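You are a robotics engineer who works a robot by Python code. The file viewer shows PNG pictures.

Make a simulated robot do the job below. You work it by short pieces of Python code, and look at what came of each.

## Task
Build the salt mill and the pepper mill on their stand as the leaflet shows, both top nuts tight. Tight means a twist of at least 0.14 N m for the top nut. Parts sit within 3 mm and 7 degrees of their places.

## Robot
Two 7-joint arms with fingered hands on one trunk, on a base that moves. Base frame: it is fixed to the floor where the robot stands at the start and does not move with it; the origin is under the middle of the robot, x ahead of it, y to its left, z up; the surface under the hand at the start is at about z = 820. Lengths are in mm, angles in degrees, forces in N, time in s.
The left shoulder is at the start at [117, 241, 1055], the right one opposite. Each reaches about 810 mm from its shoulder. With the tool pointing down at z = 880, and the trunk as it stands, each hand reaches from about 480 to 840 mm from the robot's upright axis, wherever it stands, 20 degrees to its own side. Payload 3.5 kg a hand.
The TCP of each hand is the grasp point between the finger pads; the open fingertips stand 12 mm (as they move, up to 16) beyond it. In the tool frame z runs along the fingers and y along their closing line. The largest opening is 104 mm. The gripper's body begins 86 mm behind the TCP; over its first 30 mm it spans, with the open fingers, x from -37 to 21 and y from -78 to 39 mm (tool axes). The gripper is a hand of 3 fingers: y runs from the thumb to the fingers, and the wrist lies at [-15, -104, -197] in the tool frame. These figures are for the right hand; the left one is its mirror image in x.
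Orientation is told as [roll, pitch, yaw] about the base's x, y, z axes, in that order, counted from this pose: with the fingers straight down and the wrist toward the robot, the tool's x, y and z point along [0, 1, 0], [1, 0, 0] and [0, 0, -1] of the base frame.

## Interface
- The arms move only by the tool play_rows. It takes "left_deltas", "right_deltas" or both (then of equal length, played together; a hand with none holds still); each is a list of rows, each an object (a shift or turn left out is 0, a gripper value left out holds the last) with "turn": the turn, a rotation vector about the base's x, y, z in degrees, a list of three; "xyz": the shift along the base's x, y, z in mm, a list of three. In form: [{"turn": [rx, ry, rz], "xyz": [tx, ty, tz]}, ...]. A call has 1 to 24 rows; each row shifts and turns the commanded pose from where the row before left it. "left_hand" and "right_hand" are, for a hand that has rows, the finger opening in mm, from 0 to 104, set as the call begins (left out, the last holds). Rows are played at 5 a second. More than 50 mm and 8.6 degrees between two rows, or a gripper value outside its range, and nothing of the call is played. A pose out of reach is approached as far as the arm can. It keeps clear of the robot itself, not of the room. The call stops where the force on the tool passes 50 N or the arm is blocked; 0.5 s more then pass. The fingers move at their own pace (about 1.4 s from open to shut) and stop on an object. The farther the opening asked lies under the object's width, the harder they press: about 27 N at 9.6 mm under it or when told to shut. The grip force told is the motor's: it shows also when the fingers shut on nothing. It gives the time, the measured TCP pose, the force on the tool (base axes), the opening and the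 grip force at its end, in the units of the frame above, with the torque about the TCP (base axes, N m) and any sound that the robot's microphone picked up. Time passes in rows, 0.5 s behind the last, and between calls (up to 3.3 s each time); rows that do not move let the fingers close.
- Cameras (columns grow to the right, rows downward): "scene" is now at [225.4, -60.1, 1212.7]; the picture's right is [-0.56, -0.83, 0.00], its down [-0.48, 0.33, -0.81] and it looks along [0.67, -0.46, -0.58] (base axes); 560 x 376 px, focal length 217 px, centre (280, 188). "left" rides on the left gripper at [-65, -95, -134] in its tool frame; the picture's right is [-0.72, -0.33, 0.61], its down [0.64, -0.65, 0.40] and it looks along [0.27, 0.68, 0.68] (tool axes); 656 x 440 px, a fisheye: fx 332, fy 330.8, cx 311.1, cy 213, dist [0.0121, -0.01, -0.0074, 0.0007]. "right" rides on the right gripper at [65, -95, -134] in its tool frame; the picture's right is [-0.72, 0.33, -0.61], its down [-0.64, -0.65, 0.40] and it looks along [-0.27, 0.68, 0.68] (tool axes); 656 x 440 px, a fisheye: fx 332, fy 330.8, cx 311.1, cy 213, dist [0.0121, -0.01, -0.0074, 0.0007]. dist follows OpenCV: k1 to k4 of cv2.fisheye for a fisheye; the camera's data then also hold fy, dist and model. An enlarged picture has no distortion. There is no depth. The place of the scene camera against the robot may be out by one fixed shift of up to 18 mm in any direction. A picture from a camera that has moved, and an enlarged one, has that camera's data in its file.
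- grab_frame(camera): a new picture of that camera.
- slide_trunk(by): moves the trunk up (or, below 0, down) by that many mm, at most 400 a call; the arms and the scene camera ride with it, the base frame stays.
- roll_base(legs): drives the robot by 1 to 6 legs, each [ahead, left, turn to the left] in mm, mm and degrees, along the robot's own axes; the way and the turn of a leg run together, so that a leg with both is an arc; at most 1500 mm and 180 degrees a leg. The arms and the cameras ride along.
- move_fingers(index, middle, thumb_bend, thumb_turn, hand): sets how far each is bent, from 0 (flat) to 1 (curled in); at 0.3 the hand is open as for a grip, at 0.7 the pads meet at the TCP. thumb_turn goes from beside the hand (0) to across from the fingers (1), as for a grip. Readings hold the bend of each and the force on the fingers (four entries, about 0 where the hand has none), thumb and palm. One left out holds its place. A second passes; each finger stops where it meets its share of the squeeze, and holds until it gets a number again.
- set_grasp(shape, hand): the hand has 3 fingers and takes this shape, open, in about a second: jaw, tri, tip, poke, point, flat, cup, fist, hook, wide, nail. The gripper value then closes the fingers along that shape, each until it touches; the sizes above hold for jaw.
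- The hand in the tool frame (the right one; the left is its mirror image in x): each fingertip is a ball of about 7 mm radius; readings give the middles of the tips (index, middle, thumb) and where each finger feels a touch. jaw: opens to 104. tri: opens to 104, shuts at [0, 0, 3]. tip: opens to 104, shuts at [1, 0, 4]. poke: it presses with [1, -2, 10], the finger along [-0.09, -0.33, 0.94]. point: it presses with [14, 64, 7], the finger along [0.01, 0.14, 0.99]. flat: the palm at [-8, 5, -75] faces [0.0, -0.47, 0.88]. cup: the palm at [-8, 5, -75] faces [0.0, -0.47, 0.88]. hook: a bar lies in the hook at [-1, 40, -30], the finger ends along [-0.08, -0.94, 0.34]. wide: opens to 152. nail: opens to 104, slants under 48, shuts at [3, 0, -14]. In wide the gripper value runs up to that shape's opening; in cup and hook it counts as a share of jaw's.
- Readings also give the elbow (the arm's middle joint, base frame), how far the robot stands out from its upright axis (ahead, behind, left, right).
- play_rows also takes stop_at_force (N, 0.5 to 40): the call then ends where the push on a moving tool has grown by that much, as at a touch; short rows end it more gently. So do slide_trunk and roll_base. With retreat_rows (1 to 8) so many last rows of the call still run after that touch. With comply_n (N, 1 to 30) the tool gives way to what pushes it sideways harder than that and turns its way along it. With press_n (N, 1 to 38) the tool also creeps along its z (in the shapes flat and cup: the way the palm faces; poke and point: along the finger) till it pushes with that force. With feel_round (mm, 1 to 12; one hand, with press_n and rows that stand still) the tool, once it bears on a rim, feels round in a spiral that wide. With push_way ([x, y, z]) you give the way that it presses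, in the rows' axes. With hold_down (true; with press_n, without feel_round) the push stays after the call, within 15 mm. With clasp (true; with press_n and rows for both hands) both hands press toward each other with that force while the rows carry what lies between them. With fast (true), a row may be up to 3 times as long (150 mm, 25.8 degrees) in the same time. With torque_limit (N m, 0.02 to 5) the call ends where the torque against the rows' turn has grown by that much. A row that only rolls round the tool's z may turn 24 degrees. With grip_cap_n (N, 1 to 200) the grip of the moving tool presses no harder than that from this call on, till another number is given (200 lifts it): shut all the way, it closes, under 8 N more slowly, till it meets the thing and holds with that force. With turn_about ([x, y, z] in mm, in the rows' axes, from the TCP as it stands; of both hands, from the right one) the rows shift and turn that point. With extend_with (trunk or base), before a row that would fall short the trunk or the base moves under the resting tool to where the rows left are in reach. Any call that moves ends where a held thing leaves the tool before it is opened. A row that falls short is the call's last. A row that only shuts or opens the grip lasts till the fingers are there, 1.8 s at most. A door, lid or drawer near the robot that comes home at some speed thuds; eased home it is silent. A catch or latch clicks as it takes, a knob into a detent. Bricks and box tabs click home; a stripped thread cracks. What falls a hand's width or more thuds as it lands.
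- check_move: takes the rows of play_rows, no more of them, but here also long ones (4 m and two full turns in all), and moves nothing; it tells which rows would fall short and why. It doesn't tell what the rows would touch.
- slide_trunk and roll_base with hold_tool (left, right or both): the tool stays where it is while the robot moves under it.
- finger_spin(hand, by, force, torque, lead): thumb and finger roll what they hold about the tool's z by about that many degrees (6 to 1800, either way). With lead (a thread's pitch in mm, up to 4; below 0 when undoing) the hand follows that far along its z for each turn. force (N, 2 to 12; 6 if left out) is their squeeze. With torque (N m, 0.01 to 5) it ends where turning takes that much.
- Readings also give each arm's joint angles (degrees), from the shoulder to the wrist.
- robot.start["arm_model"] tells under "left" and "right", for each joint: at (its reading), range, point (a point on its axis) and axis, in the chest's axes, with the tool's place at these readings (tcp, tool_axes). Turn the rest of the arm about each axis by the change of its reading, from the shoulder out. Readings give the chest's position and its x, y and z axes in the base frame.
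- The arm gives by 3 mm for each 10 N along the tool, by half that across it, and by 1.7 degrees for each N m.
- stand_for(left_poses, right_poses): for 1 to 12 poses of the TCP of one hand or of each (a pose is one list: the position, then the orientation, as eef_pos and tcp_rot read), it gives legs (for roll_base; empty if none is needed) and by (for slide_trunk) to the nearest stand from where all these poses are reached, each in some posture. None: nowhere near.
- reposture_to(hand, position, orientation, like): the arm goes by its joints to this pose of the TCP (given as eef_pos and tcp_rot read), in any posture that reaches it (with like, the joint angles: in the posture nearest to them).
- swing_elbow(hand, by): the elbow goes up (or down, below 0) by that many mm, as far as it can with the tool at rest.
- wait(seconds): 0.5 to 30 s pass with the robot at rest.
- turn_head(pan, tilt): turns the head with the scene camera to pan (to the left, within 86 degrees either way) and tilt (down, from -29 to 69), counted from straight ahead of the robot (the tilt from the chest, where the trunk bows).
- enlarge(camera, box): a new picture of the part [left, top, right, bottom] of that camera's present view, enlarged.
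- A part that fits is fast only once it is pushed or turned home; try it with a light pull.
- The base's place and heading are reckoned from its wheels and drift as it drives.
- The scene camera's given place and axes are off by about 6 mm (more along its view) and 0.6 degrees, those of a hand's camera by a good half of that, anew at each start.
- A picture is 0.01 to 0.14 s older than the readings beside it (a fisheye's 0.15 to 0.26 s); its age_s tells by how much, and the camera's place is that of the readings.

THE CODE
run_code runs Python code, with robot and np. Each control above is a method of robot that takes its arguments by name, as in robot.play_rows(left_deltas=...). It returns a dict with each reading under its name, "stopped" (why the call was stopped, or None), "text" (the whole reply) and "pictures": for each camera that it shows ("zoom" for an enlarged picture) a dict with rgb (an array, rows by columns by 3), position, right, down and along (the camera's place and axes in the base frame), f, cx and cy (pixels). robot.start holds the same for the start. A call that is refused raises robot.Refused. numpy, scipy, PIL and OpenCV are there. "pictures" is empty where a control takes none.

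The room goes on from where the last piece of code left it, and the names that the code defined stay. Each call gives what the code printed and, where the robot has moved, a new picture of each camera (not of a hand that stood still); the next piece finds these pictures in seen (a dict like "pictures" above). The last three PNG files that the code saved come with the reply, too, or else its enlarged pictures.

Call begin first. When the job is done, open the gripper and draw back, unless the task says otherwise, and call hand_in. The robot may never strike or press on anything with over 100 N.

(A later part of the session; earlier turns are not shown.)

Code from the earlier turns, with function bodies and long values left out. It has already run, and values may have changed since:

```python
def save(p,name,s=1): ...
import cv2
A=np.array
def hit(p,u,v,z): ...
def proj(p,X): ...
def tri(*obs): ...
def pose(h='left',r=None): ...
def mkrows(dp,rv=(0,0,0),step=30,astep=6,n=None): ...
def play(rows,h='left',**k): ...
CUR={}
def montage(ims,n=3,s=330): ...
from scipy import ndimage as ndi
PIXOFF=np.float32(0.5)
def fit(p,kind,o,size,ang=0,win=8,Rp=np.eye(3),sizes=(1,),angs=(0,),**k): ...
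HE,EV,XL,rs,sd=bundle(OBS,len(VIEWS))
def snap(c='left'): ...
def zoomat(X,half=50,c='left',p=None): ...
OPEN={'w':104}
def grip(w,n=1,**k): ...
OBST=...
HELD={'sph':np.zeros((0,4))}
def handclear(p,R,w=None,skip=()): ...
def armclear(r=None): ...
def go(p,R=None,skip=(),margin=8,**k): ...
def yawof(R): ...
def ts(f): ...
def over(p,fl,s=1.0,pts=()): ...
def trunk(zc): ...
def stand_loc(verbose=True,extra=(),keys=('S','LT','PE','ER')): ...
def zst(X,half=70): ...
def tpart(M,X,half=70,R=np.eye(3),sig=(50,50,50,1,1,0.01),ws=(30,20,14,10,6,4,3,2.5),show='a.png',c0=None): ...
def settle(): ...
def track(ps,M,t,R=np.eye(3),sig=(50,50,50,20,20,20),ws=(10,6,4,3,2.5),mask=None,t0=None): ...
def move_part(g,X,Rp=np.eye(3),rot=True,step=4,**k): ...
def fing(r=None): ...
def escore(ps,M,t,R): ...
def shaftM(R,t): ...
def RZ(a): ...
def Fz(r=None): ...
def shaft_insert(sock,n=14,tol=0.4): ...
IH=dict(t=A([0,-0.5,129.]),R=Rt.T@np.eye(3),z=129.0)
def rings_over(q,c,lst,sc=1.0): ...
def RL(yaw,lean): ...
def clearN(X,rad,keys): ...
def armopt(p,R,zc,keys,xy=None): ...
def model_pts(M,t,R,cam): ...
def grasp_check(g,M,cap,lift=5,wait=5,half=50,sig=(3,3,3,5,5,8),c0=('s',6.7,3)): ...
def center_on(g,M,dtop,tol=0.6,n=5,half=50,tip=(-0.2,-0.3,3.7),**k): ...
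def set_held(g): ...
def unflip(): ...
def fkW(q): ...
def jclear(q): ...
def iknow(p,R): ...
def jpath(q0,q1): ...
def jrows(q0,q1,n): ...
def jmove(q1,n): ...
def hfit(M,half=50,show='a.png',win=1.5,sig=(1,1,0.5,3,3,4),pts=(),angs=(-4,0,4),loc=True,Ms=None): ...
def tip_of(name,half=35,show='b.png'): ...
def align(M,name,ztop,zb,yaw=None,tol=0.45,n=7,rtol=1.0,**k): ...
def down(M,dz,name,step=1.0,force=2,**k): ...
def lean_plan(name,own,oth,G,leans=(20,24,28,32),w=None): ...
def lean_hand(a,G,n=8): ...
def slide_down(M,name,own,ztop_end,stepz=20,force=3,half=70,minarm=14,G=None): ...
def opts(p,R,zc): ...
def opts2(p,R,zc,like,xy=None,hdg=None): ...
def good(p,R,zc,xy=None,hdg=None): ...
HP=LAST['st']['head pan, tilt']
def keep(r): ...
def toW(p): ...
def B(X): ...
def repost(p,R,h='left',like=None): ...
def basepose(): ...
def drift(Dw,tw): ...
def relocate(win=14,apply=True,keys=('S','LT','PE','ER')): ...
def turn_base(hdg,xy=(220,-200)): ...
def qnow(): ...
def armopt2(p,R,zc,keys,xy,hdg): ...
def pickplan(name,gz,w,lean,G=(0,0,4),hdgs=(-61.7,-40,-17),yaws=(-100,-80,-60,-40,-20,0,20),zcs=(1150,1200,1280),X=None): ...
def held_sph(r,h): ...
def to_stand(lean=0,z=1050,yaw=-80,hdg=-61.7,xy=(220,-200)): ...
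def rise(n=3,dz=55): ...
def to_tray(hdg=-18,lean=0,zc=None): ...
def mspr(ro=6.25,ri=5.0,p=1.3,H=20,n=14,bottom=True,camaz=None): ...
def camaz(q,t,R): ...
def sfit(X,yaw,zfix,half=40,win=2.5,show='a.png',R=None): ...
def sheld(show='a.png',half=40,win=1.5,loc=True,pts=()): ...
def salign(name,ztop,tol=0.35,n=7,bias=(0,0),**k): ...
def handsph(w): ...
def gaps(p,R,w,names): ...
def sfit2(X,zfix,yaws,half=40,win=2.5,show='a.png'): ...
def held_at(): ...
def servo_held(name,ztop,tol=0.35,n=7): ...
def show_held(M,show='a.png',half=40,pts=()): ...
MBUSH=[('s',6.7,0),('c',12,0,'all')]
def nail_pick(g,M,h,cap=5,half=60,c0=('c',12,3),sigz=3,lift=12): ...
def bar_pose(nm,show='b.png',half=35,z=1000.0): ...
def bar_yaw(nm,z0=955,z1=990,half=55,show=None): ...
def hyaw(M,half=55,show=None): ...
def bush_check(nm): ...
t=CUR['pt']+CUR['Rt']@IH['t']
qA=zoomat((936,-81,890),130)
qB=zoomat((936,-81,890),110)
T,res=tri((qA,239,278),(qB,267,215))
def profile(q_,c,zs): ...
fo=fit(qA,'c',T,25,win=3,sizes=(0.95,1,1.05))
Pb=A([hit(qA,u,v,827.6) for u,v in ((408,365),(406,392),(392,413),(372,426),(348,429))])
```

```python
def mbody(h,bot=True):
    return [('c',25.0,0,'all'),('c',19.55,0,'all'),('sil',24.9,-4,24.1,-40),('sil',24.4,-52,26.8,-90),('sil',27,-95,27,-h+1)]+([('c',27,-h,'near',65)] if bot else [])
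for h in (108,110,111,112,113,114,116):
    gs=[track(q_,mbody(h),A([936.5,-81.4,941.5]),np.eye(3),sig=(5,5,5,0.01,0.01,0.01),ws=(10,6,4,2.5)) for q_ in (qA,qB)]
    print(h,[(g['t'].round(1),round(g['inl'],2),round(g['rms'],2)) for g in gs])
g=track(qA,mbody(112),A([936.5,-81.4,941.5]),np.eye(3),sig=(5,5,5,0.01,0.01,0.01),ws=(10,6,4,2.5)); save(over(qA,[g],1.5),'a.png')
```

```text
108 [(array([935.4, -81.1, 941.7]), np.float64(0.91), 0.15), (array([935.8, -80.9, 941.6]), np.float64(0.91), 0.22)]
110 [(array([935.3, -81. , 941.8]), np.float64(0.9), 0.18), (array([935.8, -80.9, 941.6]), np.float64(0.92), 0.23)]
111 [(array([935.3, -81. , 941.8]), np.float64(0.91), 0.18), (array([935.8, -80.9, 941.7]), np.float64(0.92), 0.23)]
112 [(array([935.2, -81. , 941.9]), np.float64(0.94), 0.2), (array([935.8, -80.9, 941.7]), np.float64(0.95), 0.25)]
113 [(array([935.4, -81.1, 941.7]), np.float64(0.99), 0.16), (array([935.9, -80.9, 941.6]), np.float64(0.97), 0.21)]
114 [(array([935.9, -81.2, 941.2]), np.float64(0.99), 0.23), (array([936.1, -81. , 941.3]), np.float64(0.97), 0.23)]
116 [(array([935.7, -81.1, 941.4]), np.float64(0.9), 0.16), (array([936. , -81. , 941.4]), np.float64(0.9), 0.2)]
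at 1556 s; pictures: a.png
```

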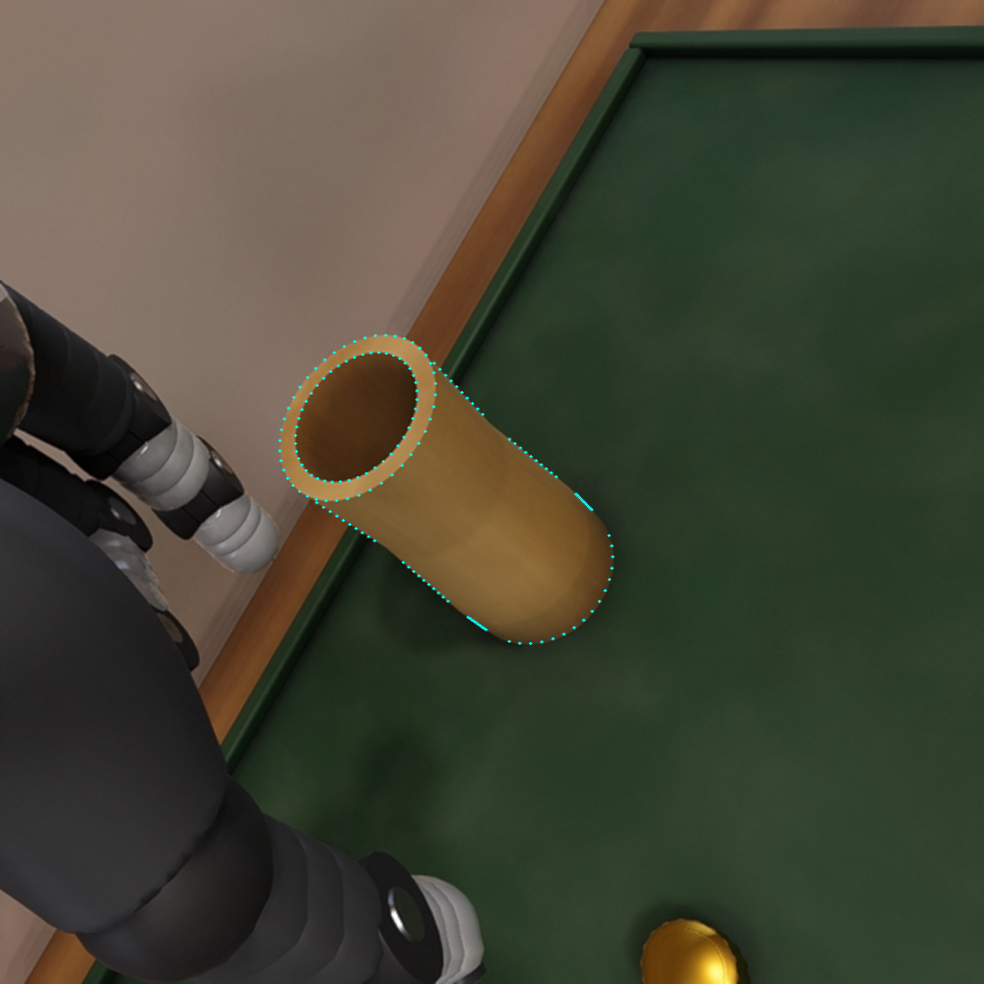

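```python
MBODY=mbody(113.3)
r=keep(robot.turn_head(pan=5,tilt=12)); s1=snap('scene'); save(s1,'a.png',2)
r=go((880,-40,1040),RL(-15,18),step=15); r=trunk(1130); s2=snap('scene'); save(s2,'b.png',2); print(s1['position'],s2['position'])
r=trunk(1230); r=keep(robot.turn_head(pan=HP[0],tilt=HP[1]))
```

```text
[ 389.1  -251.91 1442.6 ] [ 428.64 -266.09 1334.3 ]
at 1565 s; pictures: scene, right, left, a.png, b.png
```

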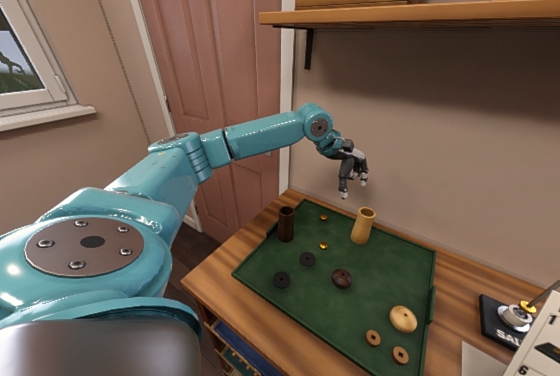

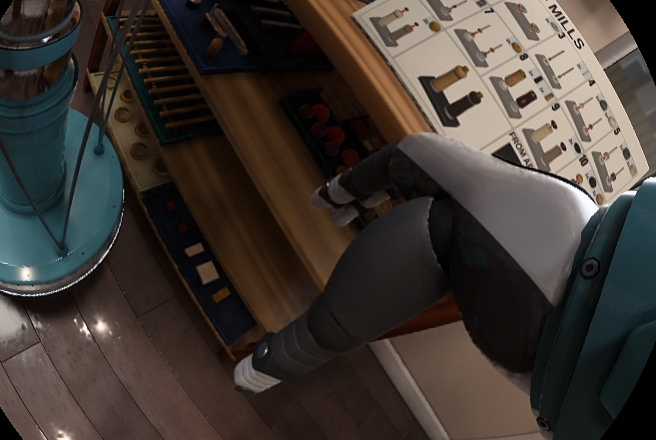

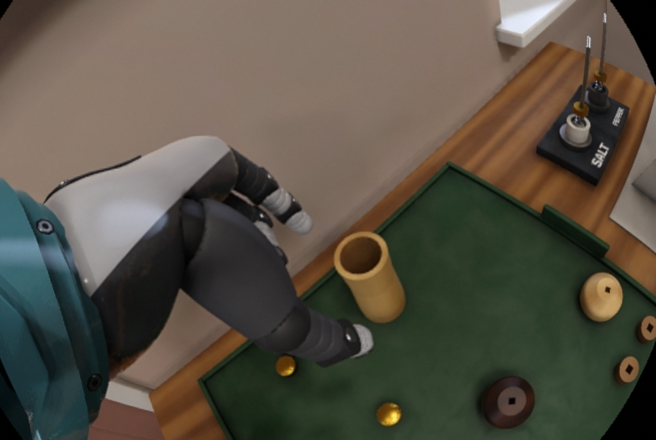

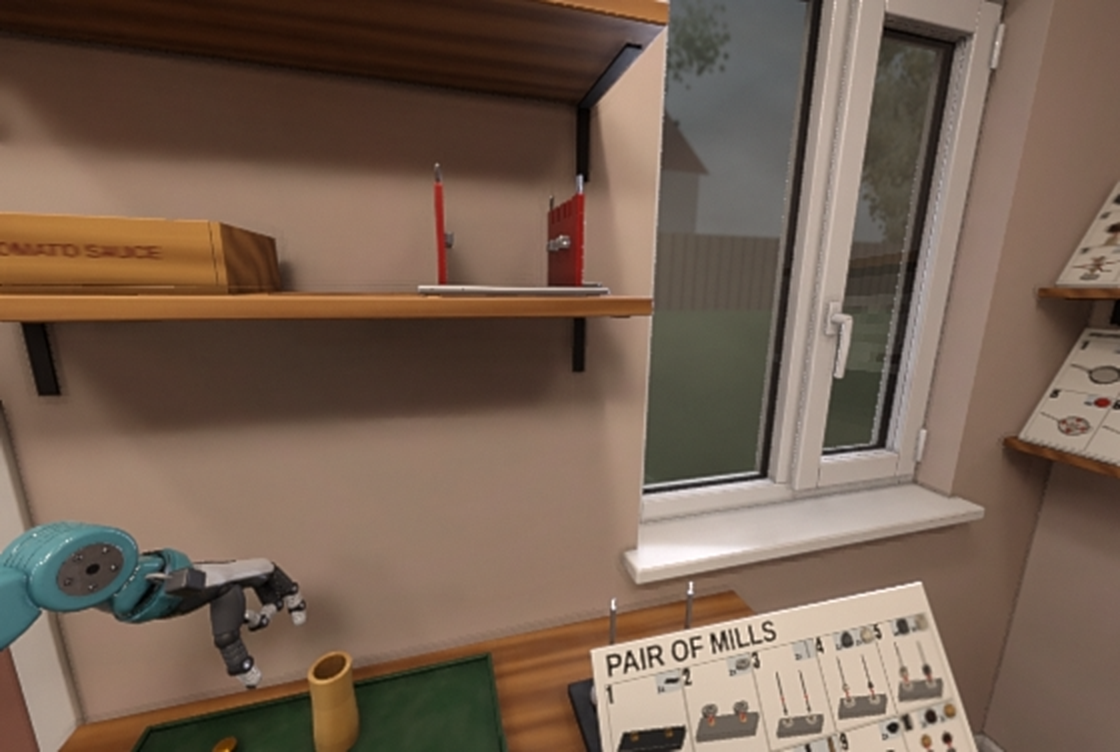

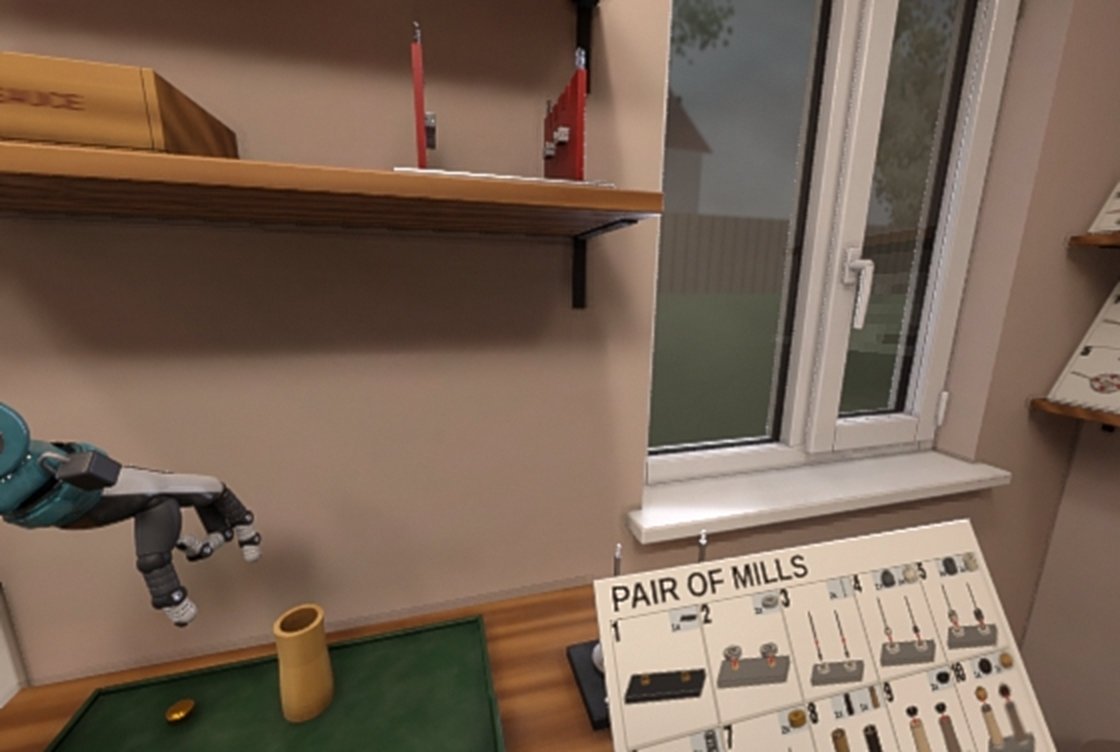

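```python
print('shelf corner bottom',tri((s1,652/2,315/2),(s2,662/2,212/2)))
print('bracket foot',tri((s1,578/2,372/2),(s2,578/2,308/2)))
print('salt tip',tri((s1,613/2,599/2),(s2,618/2,544/2)),'pep tip',tri((s1,690/2,582/2),(s2,704/2,530/2)))
print('sill corner',tri((s1,637/2,572/2),(s2,642/2,530/2)))
print('bracket front end',hit(s2,636/2,221/2,1405))
```

```text
shelf corner bottom (array([ 858.48, -486.77, 1407.44]), [0.3, 0.3])
bracket foot (array([1069.2 , -461.47, 1299.32]), [0.6, 0.6])
salt tip (array([ 852.25, -446.  , 1037.81]), [0.9, 0.9]) pep tip (array([ 865.1 , -568.  , 1029.75]), [1.3, 1.3])
sill corner (array([1012.72, -556.43,  943.72]), [0.3, 0.3])
bracket front end [ 908.33 -480.84 1405.  ]
at 1565 s; pictures: none, as the robot has not moved
```

```python
R=RL(-15,22); OBST['bodyL']=(935.7,-81,27,942)
r=go((935,-79,975),R,step=10,skip=('bodyL',)); settle(); print(qnow())
kbod=dict(half=110,sig=(50,50,50,1,1,0.01))
g=tpart(MBODY,(935.7,-81,941.5),c0=('c',25,6),**kbod,show='b.png')
g=center_on(g,MBODY,18,tol=0.7,n=5,tip=(0.2,-0.5,3.4),**kbod); fing()
```

```text
[ 66.8  53.1 -54.4  71.5  78.4 -53.2  21.7]
t [  0.5   -2.17 -34.53] axis-lean(u,v) [-0.03 -0.03] yaw -0.0 inl 0.72 rms 0.24 sd [0.12 0.06 0.21 0.04 0.05 0.01] W [937.73 -81.91 942.05]
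  off [  1.28  -1.24 -49.3 ]
t [ 0.54 -2.4  12.82] axis-lean(u,v) [-0.98  0.61] yaw 0.0 inl 0.55 rms 0.39 sd [0.1  0.05 0.16 0.05 0.07 0.01] W [936.21 -82.13 939.84]
  off [ 1.33 -1.48 -1.96]
t [-1.71 -0.18 15.44] axis-lean(u,v) [-0.03  0.04] yaw 0.0 inl 0.65 rms 0.27 sd [0.09 0.05 0.14 0.03 0.04 0.01] W [936.5  -81.35 941.7 ]
  off [-0.93  0.74  0.67]
t [-1.11 -1.39 15.32] axis-lean(u,v) [-0.04 -0.02] yaw 0.0 inl 0.66 rms 0.29 sd [0.08 0.05 0.14 0.03 0.04 0.01] W [936.33 -82.1  941.31]
  off [-0.33 -0.47  0.54]
w 71.4 gf 0.1 [[-0.1, 41.9, 3.8], [9.3, -4.8, -46.7], [-0.8, -42.5, 3.0]] [0.0, 0.0, 0.0, 0.0, 0.1, 0.0] F [-0.5  -0.34 -0.1 ]
at 1575 s; pictures: scene, left, b.png, a.png
```

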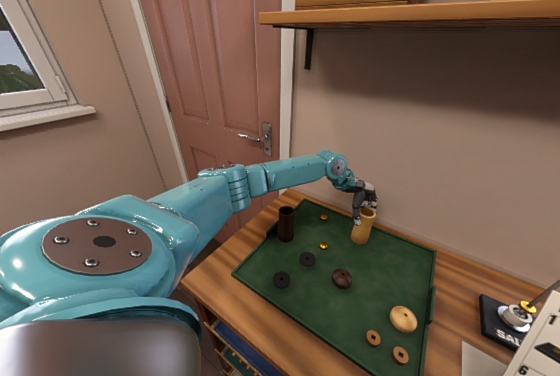

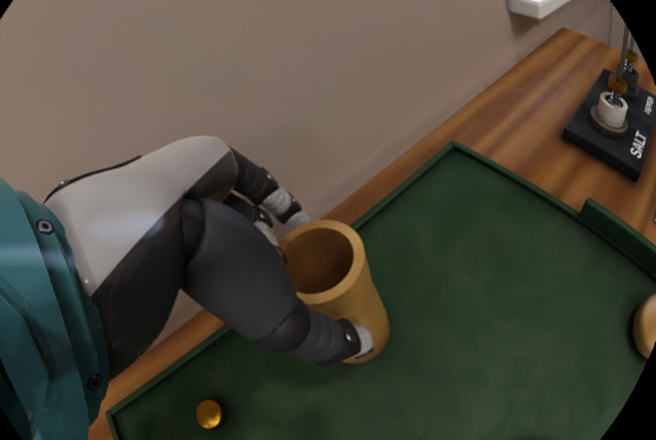

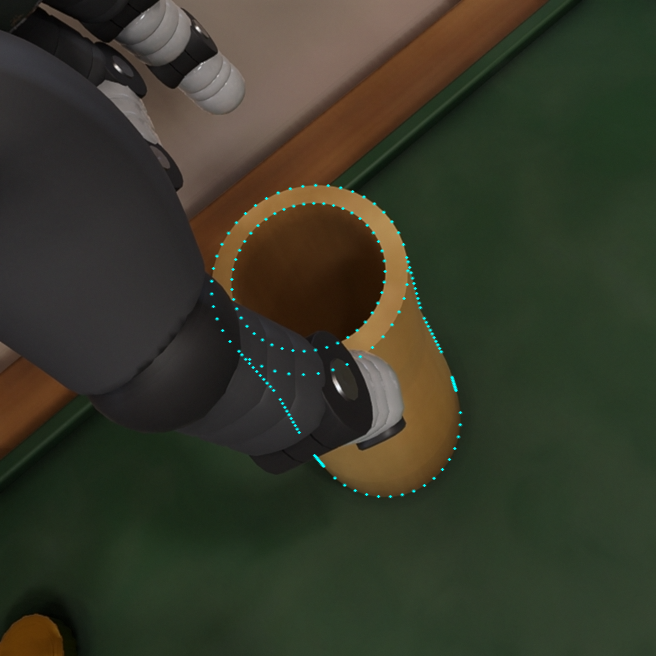

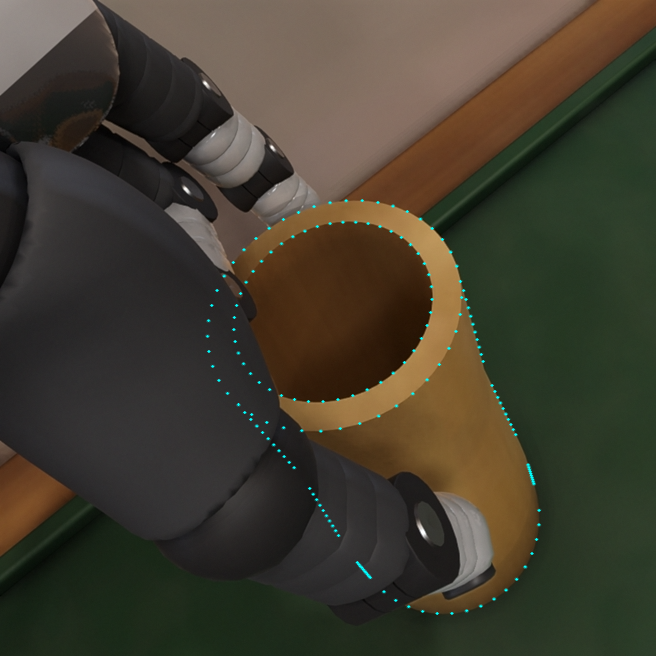

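```python
g=grasp_check(g,MBODY,12,lift=8,wait=5,half=110,sig=(3,3,3,3,3,0.01),c0=('c',25,2))
```

```text
w 43.1 gf 12.0 [[0.9, 26.7, 4.2], [9.1, -3.3, -58.3], [0.3, -33.7, 3.3]] [11.2, 0.1, 0.0, 0.0, 11.1, 0.0] F [ 0.09  0.04 -0.1 ]
t [-3.92 -0.49 15.98] axis-lean(u,v) [-0.87  0.38] yaw 0.0 inl 0.71 rms 0.30 sd [0.08 0.05 0.13 0.03 0.04 0.01] W [933.52 -81.28 941.94]
w 43.1 gf 11.4 [[0.9, 26.7, 4.2], [9.1, -3.2, -59.0], [0.3, -33.7, 3.3]] [11.1, 0.0, 0.0, 0.1, 11.1, 0.0] F [ 0.28  0.35 -0.3 ]
t [-3.95 -0.37 15.92] axis-lean(u,v) [-0.95  0.55] yaw 0.0 inl 0.71 rms 0.29 sd [0.08 0.05 0.14 0.03 0.04 0.01] W [933.48 -80.36 950.52]
w 43.1 gf 11.8 [[0.1, 27.2, 4.1], [9.1, -3.2, -59.0], [-0.6, -32.8, 3.7]] [11.6, 0.0, 0.0, 0.1, 11.7, 0.0] F [-0.01 -0.45  0.  ]
t [-3.54 -0.55 16.2 ] axis-lean(u,v) [-0.31  0.48] yaw 0.0 inl 0.72 rms 0.29 sd [0.08 0.05 0.13 0.03 0.04 0.01] W [933.9  -80.55 950.82]
at 1584 s; pictures: scene, left, a.png
```

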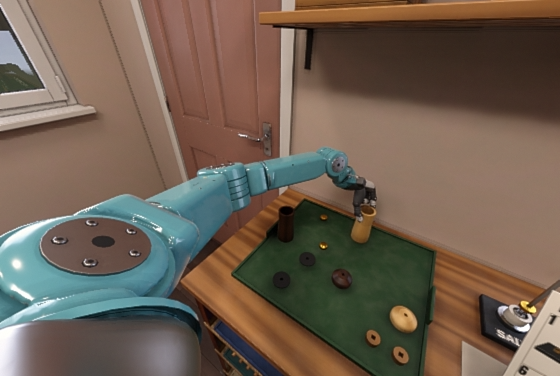

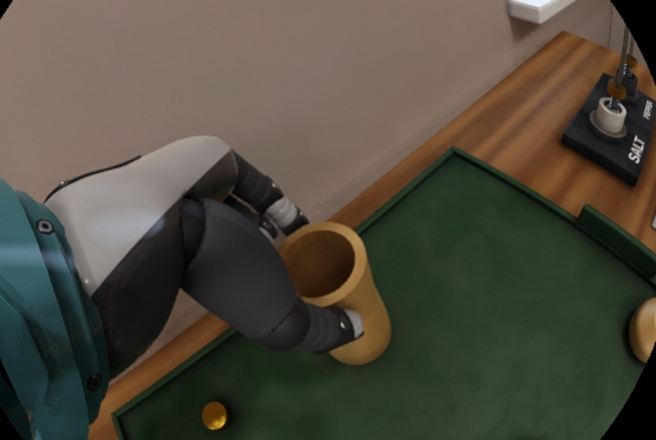

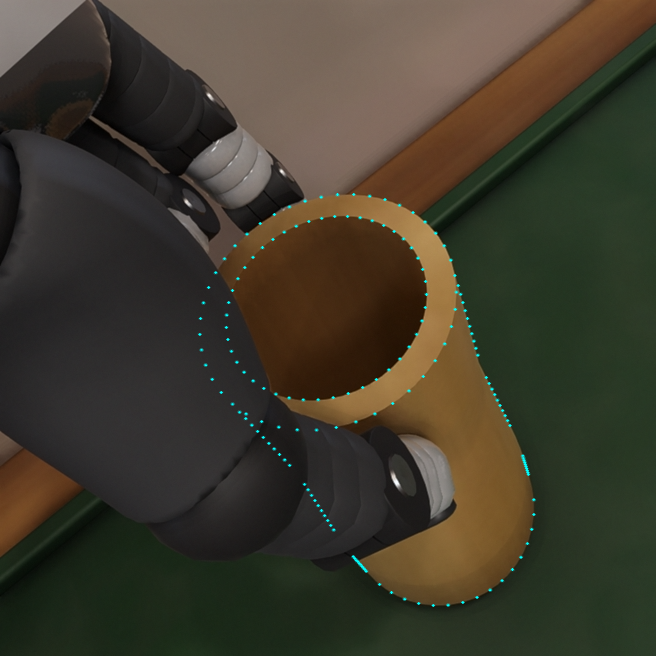

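```python
set_held(g); OBST.pop('bodyL')
def held_body():
    HELD['sph']=A([[*(IH['t']+IH['R']@A([0,0,-z])),28] for z in (15,40,65,90)])
held_body()
r=go(pose()[0]+A([0,0,30]),step=8,margin=0)
r=go((880,-60,1060),RL(-20,22),step=12)
to_stand(22,z=1085,yaw=-62)
kbh=dict(half=110,angs=(0,),sig=(1,1,0.5,2,2,0.01),win=1.5)
g=hfit(MBODY,loc=False,**kbh); print(ts(g),IH['t'])
def burr_view(nm,half=45):
    X=A([*XL[nm][:2],875.3]); q=zst(X,half); return q
VB={'salt':[burr_view('salt')],'pep':[burr_view('pep')]}
save(montage([VB['salt'][0],VB['pep'][0]],2,600),'b.png')
```

```text
q [ 65.5 115.6 -65.3 102.9 132.3 -52.1 -15.4]
base (array([ 218.05, -198.05,    0.  ]), np.float64(-61.70294318453152)) None
relocate ['S', 'LT', 'PE', 'ER'] seen-true [2.31 2.13 0.  ] fix [-1.44 -0.46 -0.16]
loc ['S', 'LT', 'PE', 'ER'] dx [-0.09  0.54 -1.11  0.04 -0.02 -0.05] maxres 0.47 TCP [ 836.68 -258.15 1085.61] [-21.67   0.17 -61.86]
w 43.4 gf 11.9 [[-0.8, 26.3, 3.6], [9.1, -3.2, -59.0], [-0.6, -32.8, 3.7]] [11.8, 0.0, 0.0, 0.0, 11.8, 0.0] F [ 0.45 -0.02 -0.1 ]
t [ 833.78 -255.61 1101.8 ] axis-lean(u,v) [-0.09  0.72] yaw -46.7 inl 0.70 rms 0.23 sd [0.04 0.07 0.12 0.04 0.03 0.01] [ -7.24  -3.65 -14.54]
at 1596 s; pictures: scene, right, left, a.png, b.png
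```

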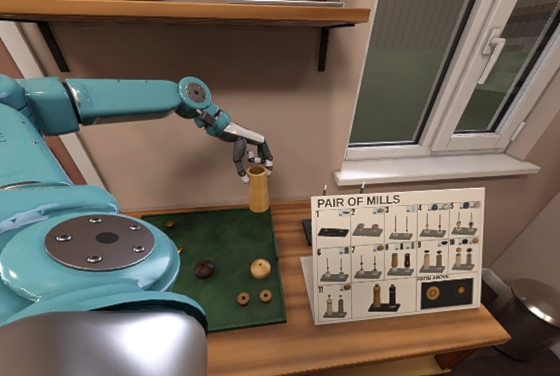

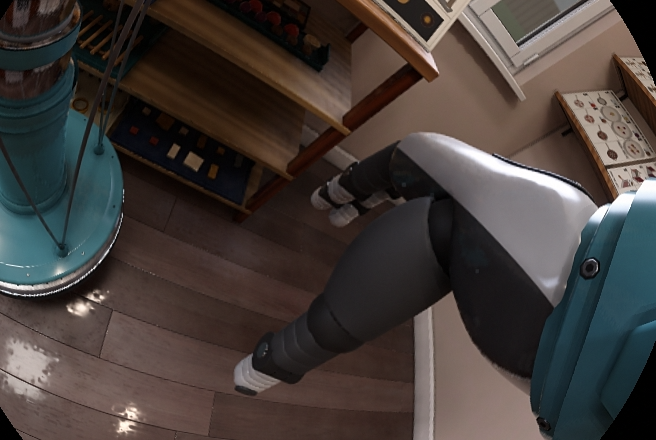

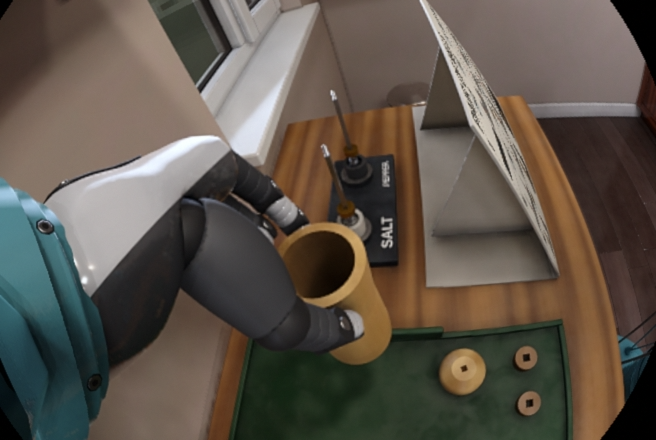

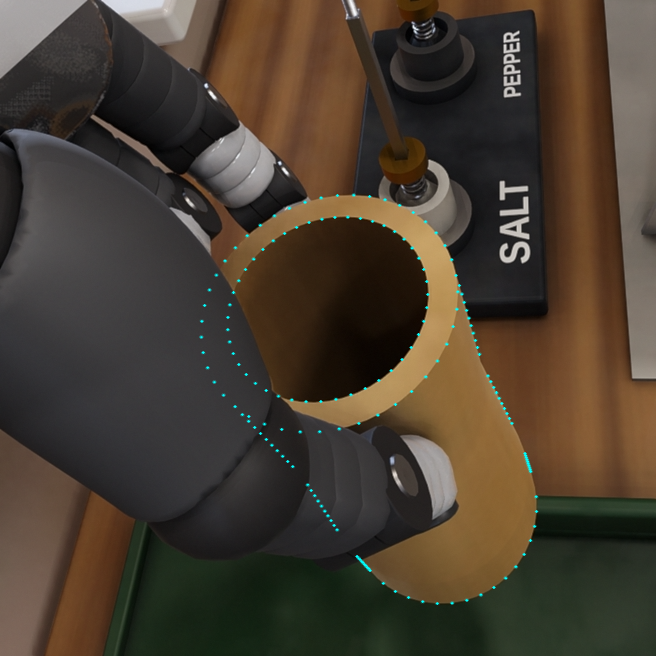

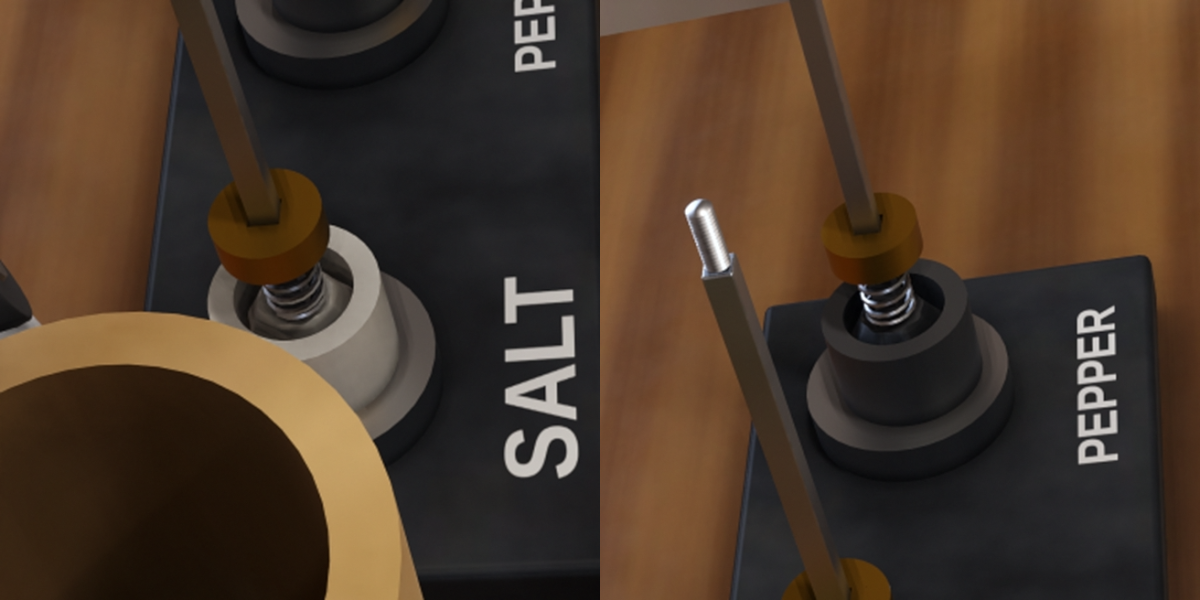

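```python
for P_,yw in (((925,-390,1050),-55),((875,-370,1040),-15)):
    r=go(P_,RL(yw,22),step=12); settle(); stand_loc(); print(qnow(),armclear())
    for nm in VB: VB[nm].append(burr_view(nm))
ims=[]; BURR={}
MB2=[('c',13.3,0,'all'),('c',19.15,0,'all')]
for nm in VB:
    qs=[q_ for q_ in VB[nm] if q_ is not None]
    gb=track(qs,MB2,A([*XL[nm][:2],875.3])+A([0,-1,0]),np.eye(3),sig=(3,3,3,0.01,0.01,0.01),ws=(14,10,6,4,2.5)); BURR[nm]=gb['t']; print(nm,ts(gb),gb['t']-A([*XL[nm][:2],0]))
    gr_=track(qs,[('c',27,0,'all')],A([*XL[nm][:2],852.4]),np.eye(3),sig=(3,3,3,0.01,0.01,0.01),ws=(8,6,4,2.5)); print('  base',ts(gr_),gr_['t']-A([*XL[nm][:2],0]))
    ims+=[over(q_,[gb,gr_]) for q_ in qs]
save(montage(ims,3,440),'a.png')
```

```text
loc ['S', 'LT', 'PE', 'ER'] dx [-1.53  0.78  0.25 -0.03 -0.1   0.04] maxres 0.17 TCP [ 926.   -387.74 1049.48] [-21.79  -0.03 -54.94]
[ 62.   83.3 -50.2  76.6 106.7 -57.8   0.4] (np.float64(88.66811424384719), 'wall')
loc ['S', 'LT', 'PE', 'ER'] dx [-1.61 -0.16  0.57  0.02 -0.13 -0.03] maxres 0.19 TCP [ 877.7  -367.54 1041.05] [-22.07   0.12 -15.14]
[ 55.1  98.5 -54.3 114.9  61.4 -51.8  85. ] (np.float64(137.43239971915952), 'shelf')
salt t [ 878.88 -457.43  876.08] axis-lean(u,v) [ 0. -0.] yaw 0.0 inl 0.68 rms 0.40 sd [0.02 0.04 0.08 0.01 0.01 0.01] [  0.11  -1.13 876.08]
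  base t [ 878.9  -456.57  852.35] axis-lean(u,v) [-0.  0.] yaw 0.0 inl 0.63 rms 0.40 sd [0.03 0.05 0.12 0.01 0.01 0.01] [  0.13  -0.27 852.35]
pep t [ 878.84 -576.97  875.7 ] axis-lean(u,v) [ 0. -0.] yaw 0.0 inl 0.74 rms 0.43 sd [0.03 0.08 0.1  0.01 0.01 0.01] [ -0.97  -0.61 875.7 ]
  base t [ 880.22 -575.99  852.24] axis-lean(u,v) [-0.  0.] yaw 0.0 inl 0.73 rms 0.36 sd [0.03 0.1  0.13 0.01 0.01 0.01] [  0.41   0.38 852.24]
at 1602 s; pictures: scene, left, a.png
```

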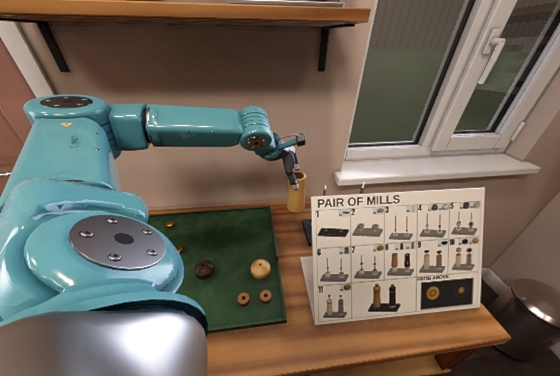

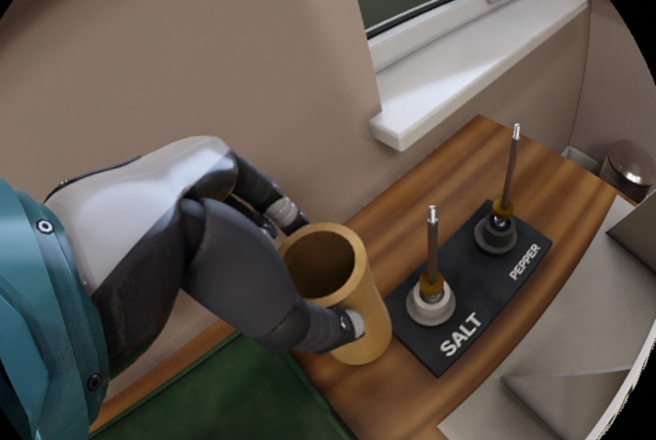

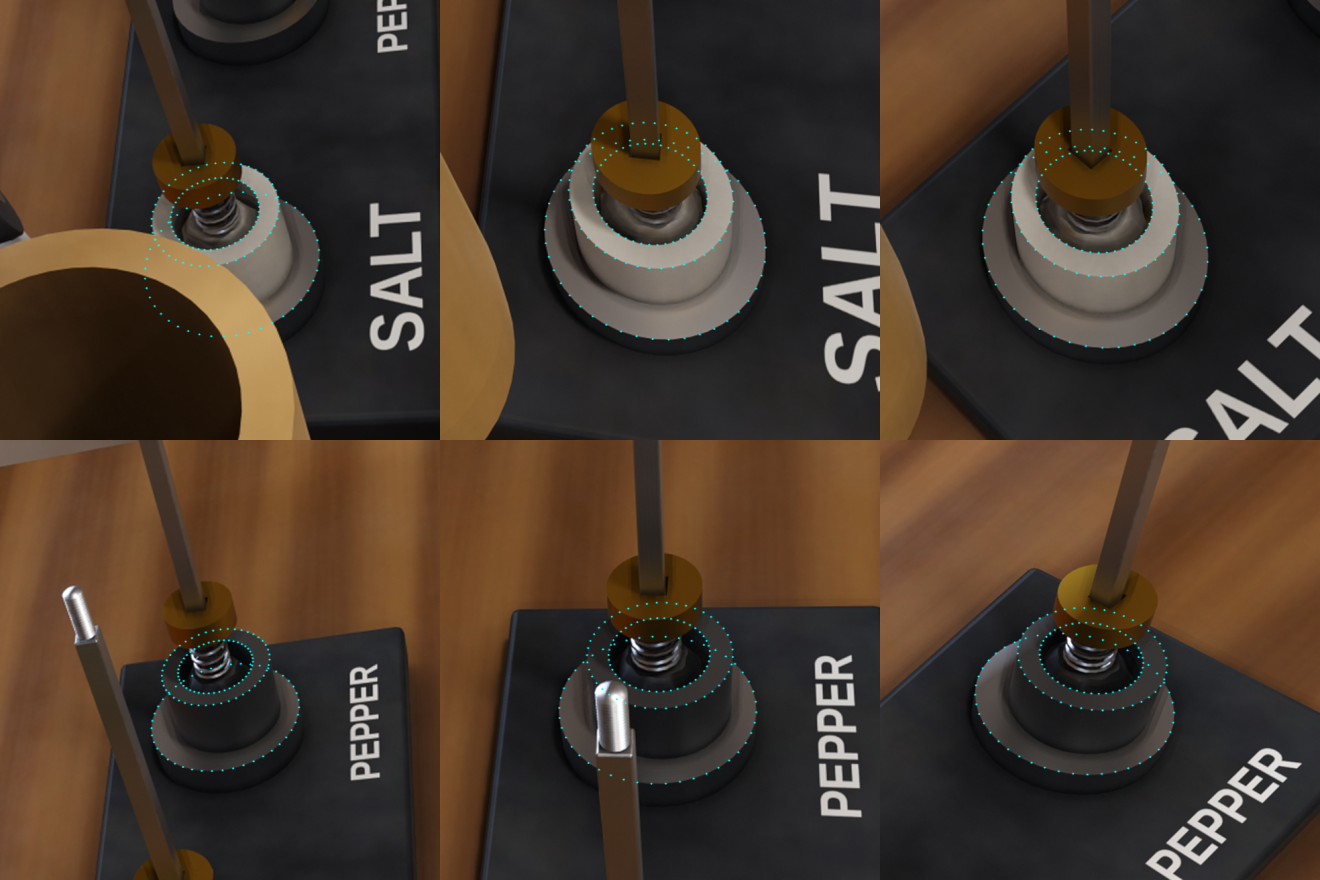

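```python
XL['bsalt']=BURR['salt'].copy(); XL['bpep']=BURR['pep'].copy()
R=RL(-56,22); r=go((870,-375,1060),R,step=12); r=trunk(1240)
r=go((870,-380,1124),R,step=12); print(qnow(),armclear(),handclear(*pose()))
tgt=A([*XL['bsalt'][:2],1140])-R@IH['t']
r=go(tgt,R,step=8,margin=1); settle(); print(qnow(),armclear())
g=hfit(MBODY,**kbh); bot=g['t']-113.3*g['R'][:,2]; print(ts(g),bot-A([*XL['bsalt'][:2],0]))
def lower_body(name,own,zbot,stepz=40):
    while True:
        pt,Rt=CUR['pt'],CUR['Rt']; bot=pt+Rt@(IH['t']-113.3*IH['R'][:,2]); e=bot-A([*XL[name][:2],zbot]); dz=min(stepz,e[2])
        if dz<1.5: break
        rows=mkrows((-e[0]*0.8,-e[1]*0.8,-dz),step=4); cm=robot.check_move(left_deltas=rows)['text']
        if 'every row' not in cm: print(cm); break
        r=play(rows,stop_at_force=2.5); settle(); g=hfit(MBODY,**kbh); a=armclear()
        print('  bottom',g['t']-113.3*g['R'][:,2]-A([*XL[name][:2],0]),'lean',np.degrees(g['R'][:2,2]),'inl %.2f'%g['inl'],'F',Fz(),'arm %.0f %s'%a,qnow())
        if r['stopped'] or a[0]<25: break
    return g
if np.hypot(*(bot-XL['bsalt'])[:2])<6: g=lower_body('bsalt','shS',882)
```

```text
[ 66.   90.1 -48.4  91.6 104.8 -61.9  12.5] (np.float64(57.6581213048803), 'shelf') (np.float64(50.81107472055032), 'shelf')
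[ 72.6  72.4 -46.5  79.7  91.7 -68.9  15.7] (np.float64(58.87880619681596), 'shelf')
t [ 879.92 -456.4  1139.08] axis-lean(u,v) [-0.02  0.97] yaw -40.9 inl 0.72 rms 0.27 sd [0.04 0.08 0.13 0.04 0.03 0.01] [   1.08   -0.89 1025.8 ]
  bottom [  1.47   0.25 986.87] lean [0.04 0.97] inl 0.70 F [-0.64 -0.29 -1.  ] arm 98 shelf [ 66.5  73.7 -47.2  80.9  92.9 -62.6  14.4]
  bottom [ -0.09   0.06 949.15] lean [0.26 0.9 ] inl 0.68 F [-0.23 -0.22 -0.7 ] arm 129 wall [ 61.1  74.1 -48.1  81.3  93.7 -56.5  13. ]
  bottom [  0.17  -1.17 908.05] lean [-0.24  1.18] inl 0.71 F [ 0.31  0.03 -1.  ] arm 130 wall [ 56.2  73.2 -49.   80.4  94.1 -50.8  11.1]
  bottom [  0.8    0.74 881.9 ] lean [-0.22  0.96] inl 0.69 F [ 0.49 -0.11 -0.6 ] arm 126 leaf [ 53.1  72.3 -49.3  79.1  94.8 -47.4   9. ]
at 1624 s; pictures: scene, right, left, a.png
```

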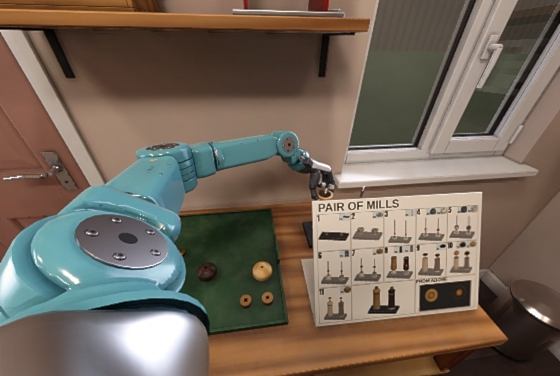

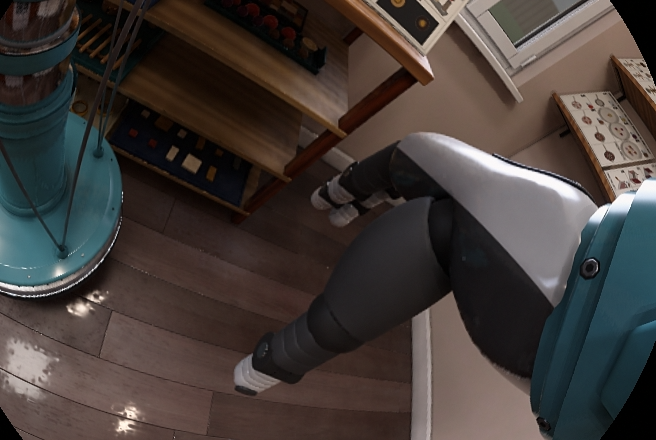

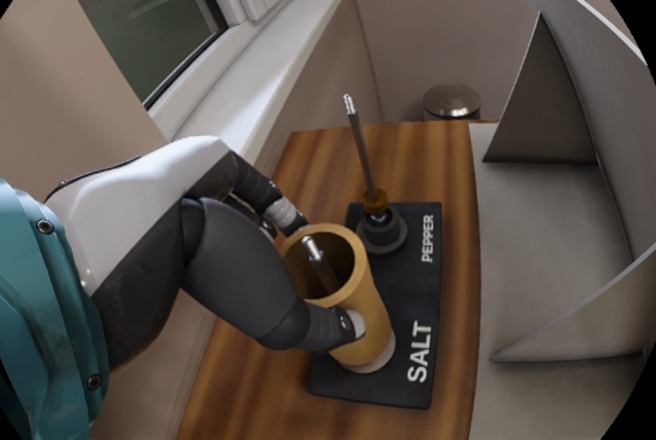

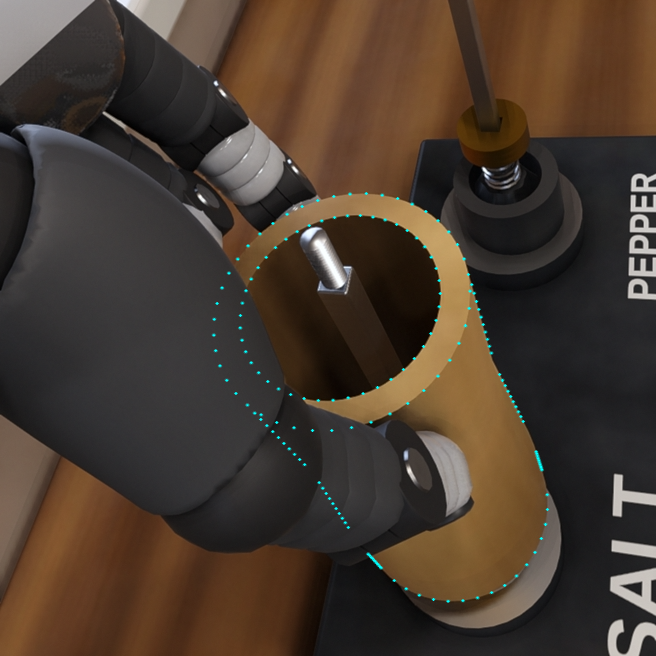

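```python
def bfit(show='a.png'):
    g=hfit(MBODY,show=None,**kbh); q1=CUR['q']; bot=g['t']-113.3*g['R'][:,2]; q2=zst(bot,58)
    def msk(p_,e): return (e[:,0]>3)&(e[:,0]<652)&(e[:,1]>3)&(e[:,1]<652)
    g2=track([q1,q2],MBODY,g['t'],g['R'],sig=(1,1,0.5,1,1,0.01),ws=(4,3,2.5),mask=msk); g2['bot']=g2['t']-113.3*g2['R'][:,2]; g2['inl']=g['inl']
    if show: save(over(q2,[g2]),show)
    return g2
def balign(name,zb,tol=0.3,n=8,bias=(0,0)):
    tgt=A([*(XL[name][:2]+A(bias)),zb])
    for it in range(n):
        settle(); g=bfit(); e=g['bot']-tgt; ln=np.degrees(g['R'][:2,2]); print('  bottom err',e,'lean',ln,'inl %.2f'%g['inl'],Fz())
        big=np.hypot(*ln)>0.6 and it<3
        if (np.hypot(*e[:2])<tol and abs(e[2])<1.3 and not big) or it==n-1: break
        if big: move_part(g,tgt+A([0,0,113.3]),RZ(yawof(g['R'])),stop_at_force=2.5)
        else: play(mkrows(-e*(0.7 if np.linalg.norm(e)<1.2 else 1),step=3),stop_at_force=2.5)
    return g
g=balign('bsalt',878.3)
r=play(mkrows((0,0,-7),step=0.5),stop_at_force=2); settle(); g=bfit('b.png'); print(g['bot']-A([*XL['bsalt'][:2],0]),np.degrees(g['R'][:2,2]),Fz())
```

```text
bottom err [0.71 0.85 3.81] lean [-0.15  0.94] inl 0.70 [ 0.04 -1.52 -0.2 ]
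  bottom err [ 1.35 -0.1   0.69] lean [-0.69  0.35] inl 0.69 [ 0.25  0.66 -0.4 ]
  bottom err [0.11 0.4  0.17] lean [ 0.03 -0.25] inl 0.69 [-0.24  0.77 -1.2 ]
  bottom err [-0.03  0.59  0.13] lean [ 0.08 -0.25] inl 0.69 [ 0.12 -0.5  -0.5 ]
  bottom err [ 1.62 -0.91 -0.54] lean [-0.7  -0.06] inl 0.69 [-0.29  0.64 -0.4 ]
  bottom err [-0.94 -0.54  0.37] lean [-0.64 -0.05] inl 0.68 [-0.09 -0.04 -0.9 ]
  bottom err [-0.7   0.43  0.12] lean [-0.47 -0.12] inl 0.67 [-0.33 -0.48 -1.  ]
  bottom err [ 0.37  0.2  -0.22] lean [-0.55 -0.04] inl 0.69 [ 0.41  0.08 -1.5 ]
[ -0.31   0.88 871.76] [ 0.04 -0.7 ] [0.42 0.52 0.3 ]
at 1637 s; pictures: scene, left, a.png, b.png
```

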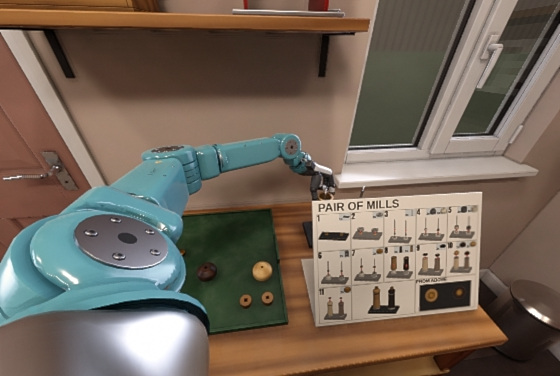

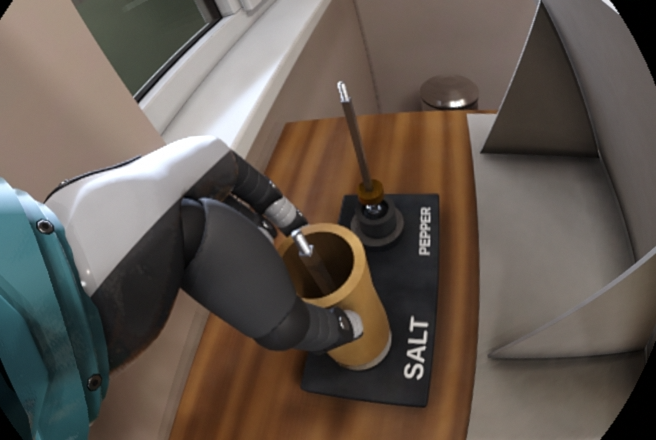

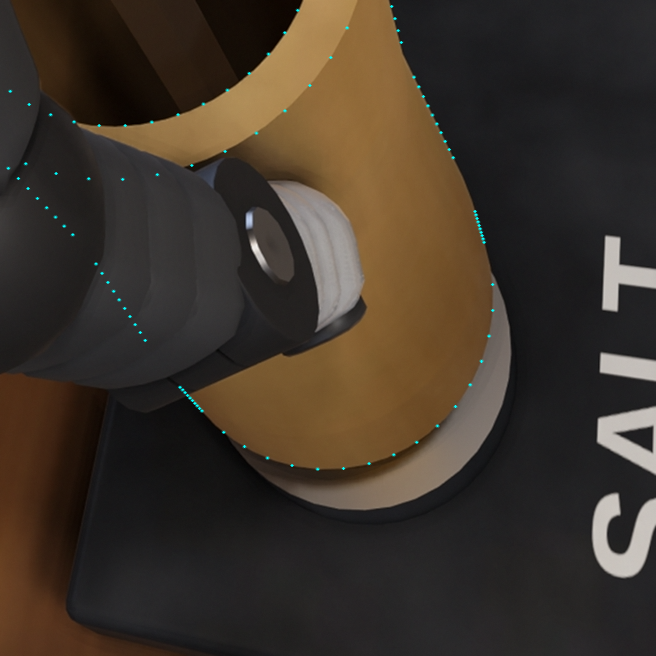

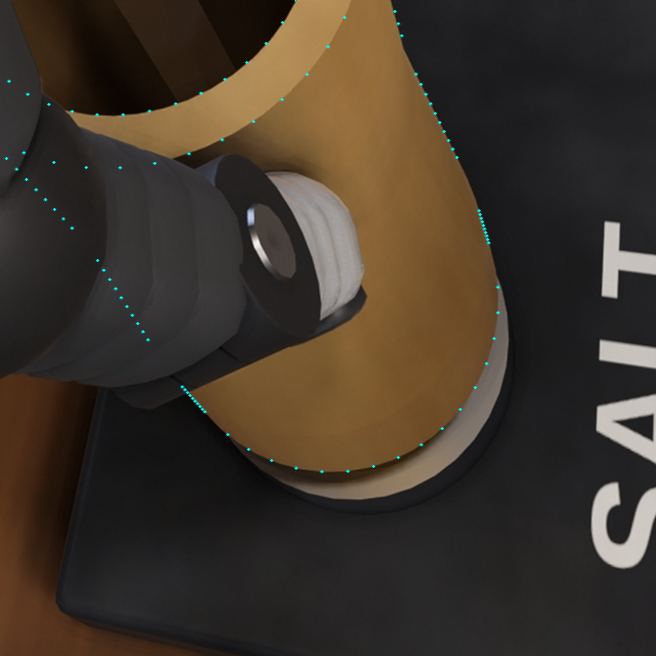

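```python
r=play(mkrows((0,0,-22),step=1),stop_at_force=3); settle(); g=bfit('b.png'); print(g['bot']-A([*XL['salt'][:2],0]),np.degrees(g['R'][:2,2]),Fz())
def body_check(nm,top=965.7):
    X=A([*XL[nm][:2],top]); q=zst(X-A([0,0,50]),115); gr=np.arange(-2,2.1,0.5)
    _,a,b=max((escore([q],MBODY,X+A([a,b,0]),np.eye(3)),a,b) for a in gr for b in gr)
    gg=track(q,MBODY,X+A([a,b,0]),np.eye(3),sig=(3,3,3,2,2,0.01),ws=(8,6,4,2.5)); print(nm,ts(gg),'foot',gg['t']-113.3*gg['R'][:,2]-A([*XL[nm][:2],0])); return over(q,[gg]),gg
if g['bot'][2]<853.6:
    r=grip(68,5); settle(); HELD['sph']=np.zeros((0,4)); fing()
    rise(2,50)
    r=go((865,-380,1050),RL(-62,0),step=15); settle(); stand_loc()
    im,gS=body_check('salt'); save(im,'a.png')
```

```text
!! stopped in row 22 (left hand): the force on the tool changed by as much as was asked; the commanded pose now lies on the row's line, as far along as the tool got []
[ -0.42  -0.53 852.85] [ 0.04 -0.34] [1.02 0.9  1.6 ]
w 68.6 gf 0.1 [[0.0, 41.2, 4.1], [8.4, -3.8, -46.8], [0.1, -42.3, 2.6]] [0.0, 0.1, 0.0, 0.0, 0.0, 0.1] F [ 0.55  0.47 -0.1 ]
[ 878.18 -461.92  998.5 ] [-0.02 -0.67  0.4 ] (np.float64(129.7420166480872), 'wall') [ 55.7  71.8 -48.   79.3  92.7 -52.6  11.4]
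[ 878.84 -461.18 1048.7 ] [-0.08 -1.03  0.1 ] (np.float64(129.14060471701885), 'wall') [ 61.2  72.3 -45.7  80.3  91.6 -60.2  13.9]
loc ['S', 'LT', 'PE', 'ER'] dx [-1.22  1.61  0.07 -0.14 -0.13 -0.03] maxres 0.25 TCP [ 866.77 -377.43 1050.09] [ -0.26  -0.16 -61.76]
salt t [ 878.1  -456.8   965.88] axis-lean(u,v) [-0.11 -0.03] yaw 0.0 inl 0.96 rms 0.26 sd [0.12 0.14 0.24 0.06 0.05 0.01] foot [ -0.44  -0.43 852.58]
at 1653 s; pictures: scene, left, b.png, a.png
```

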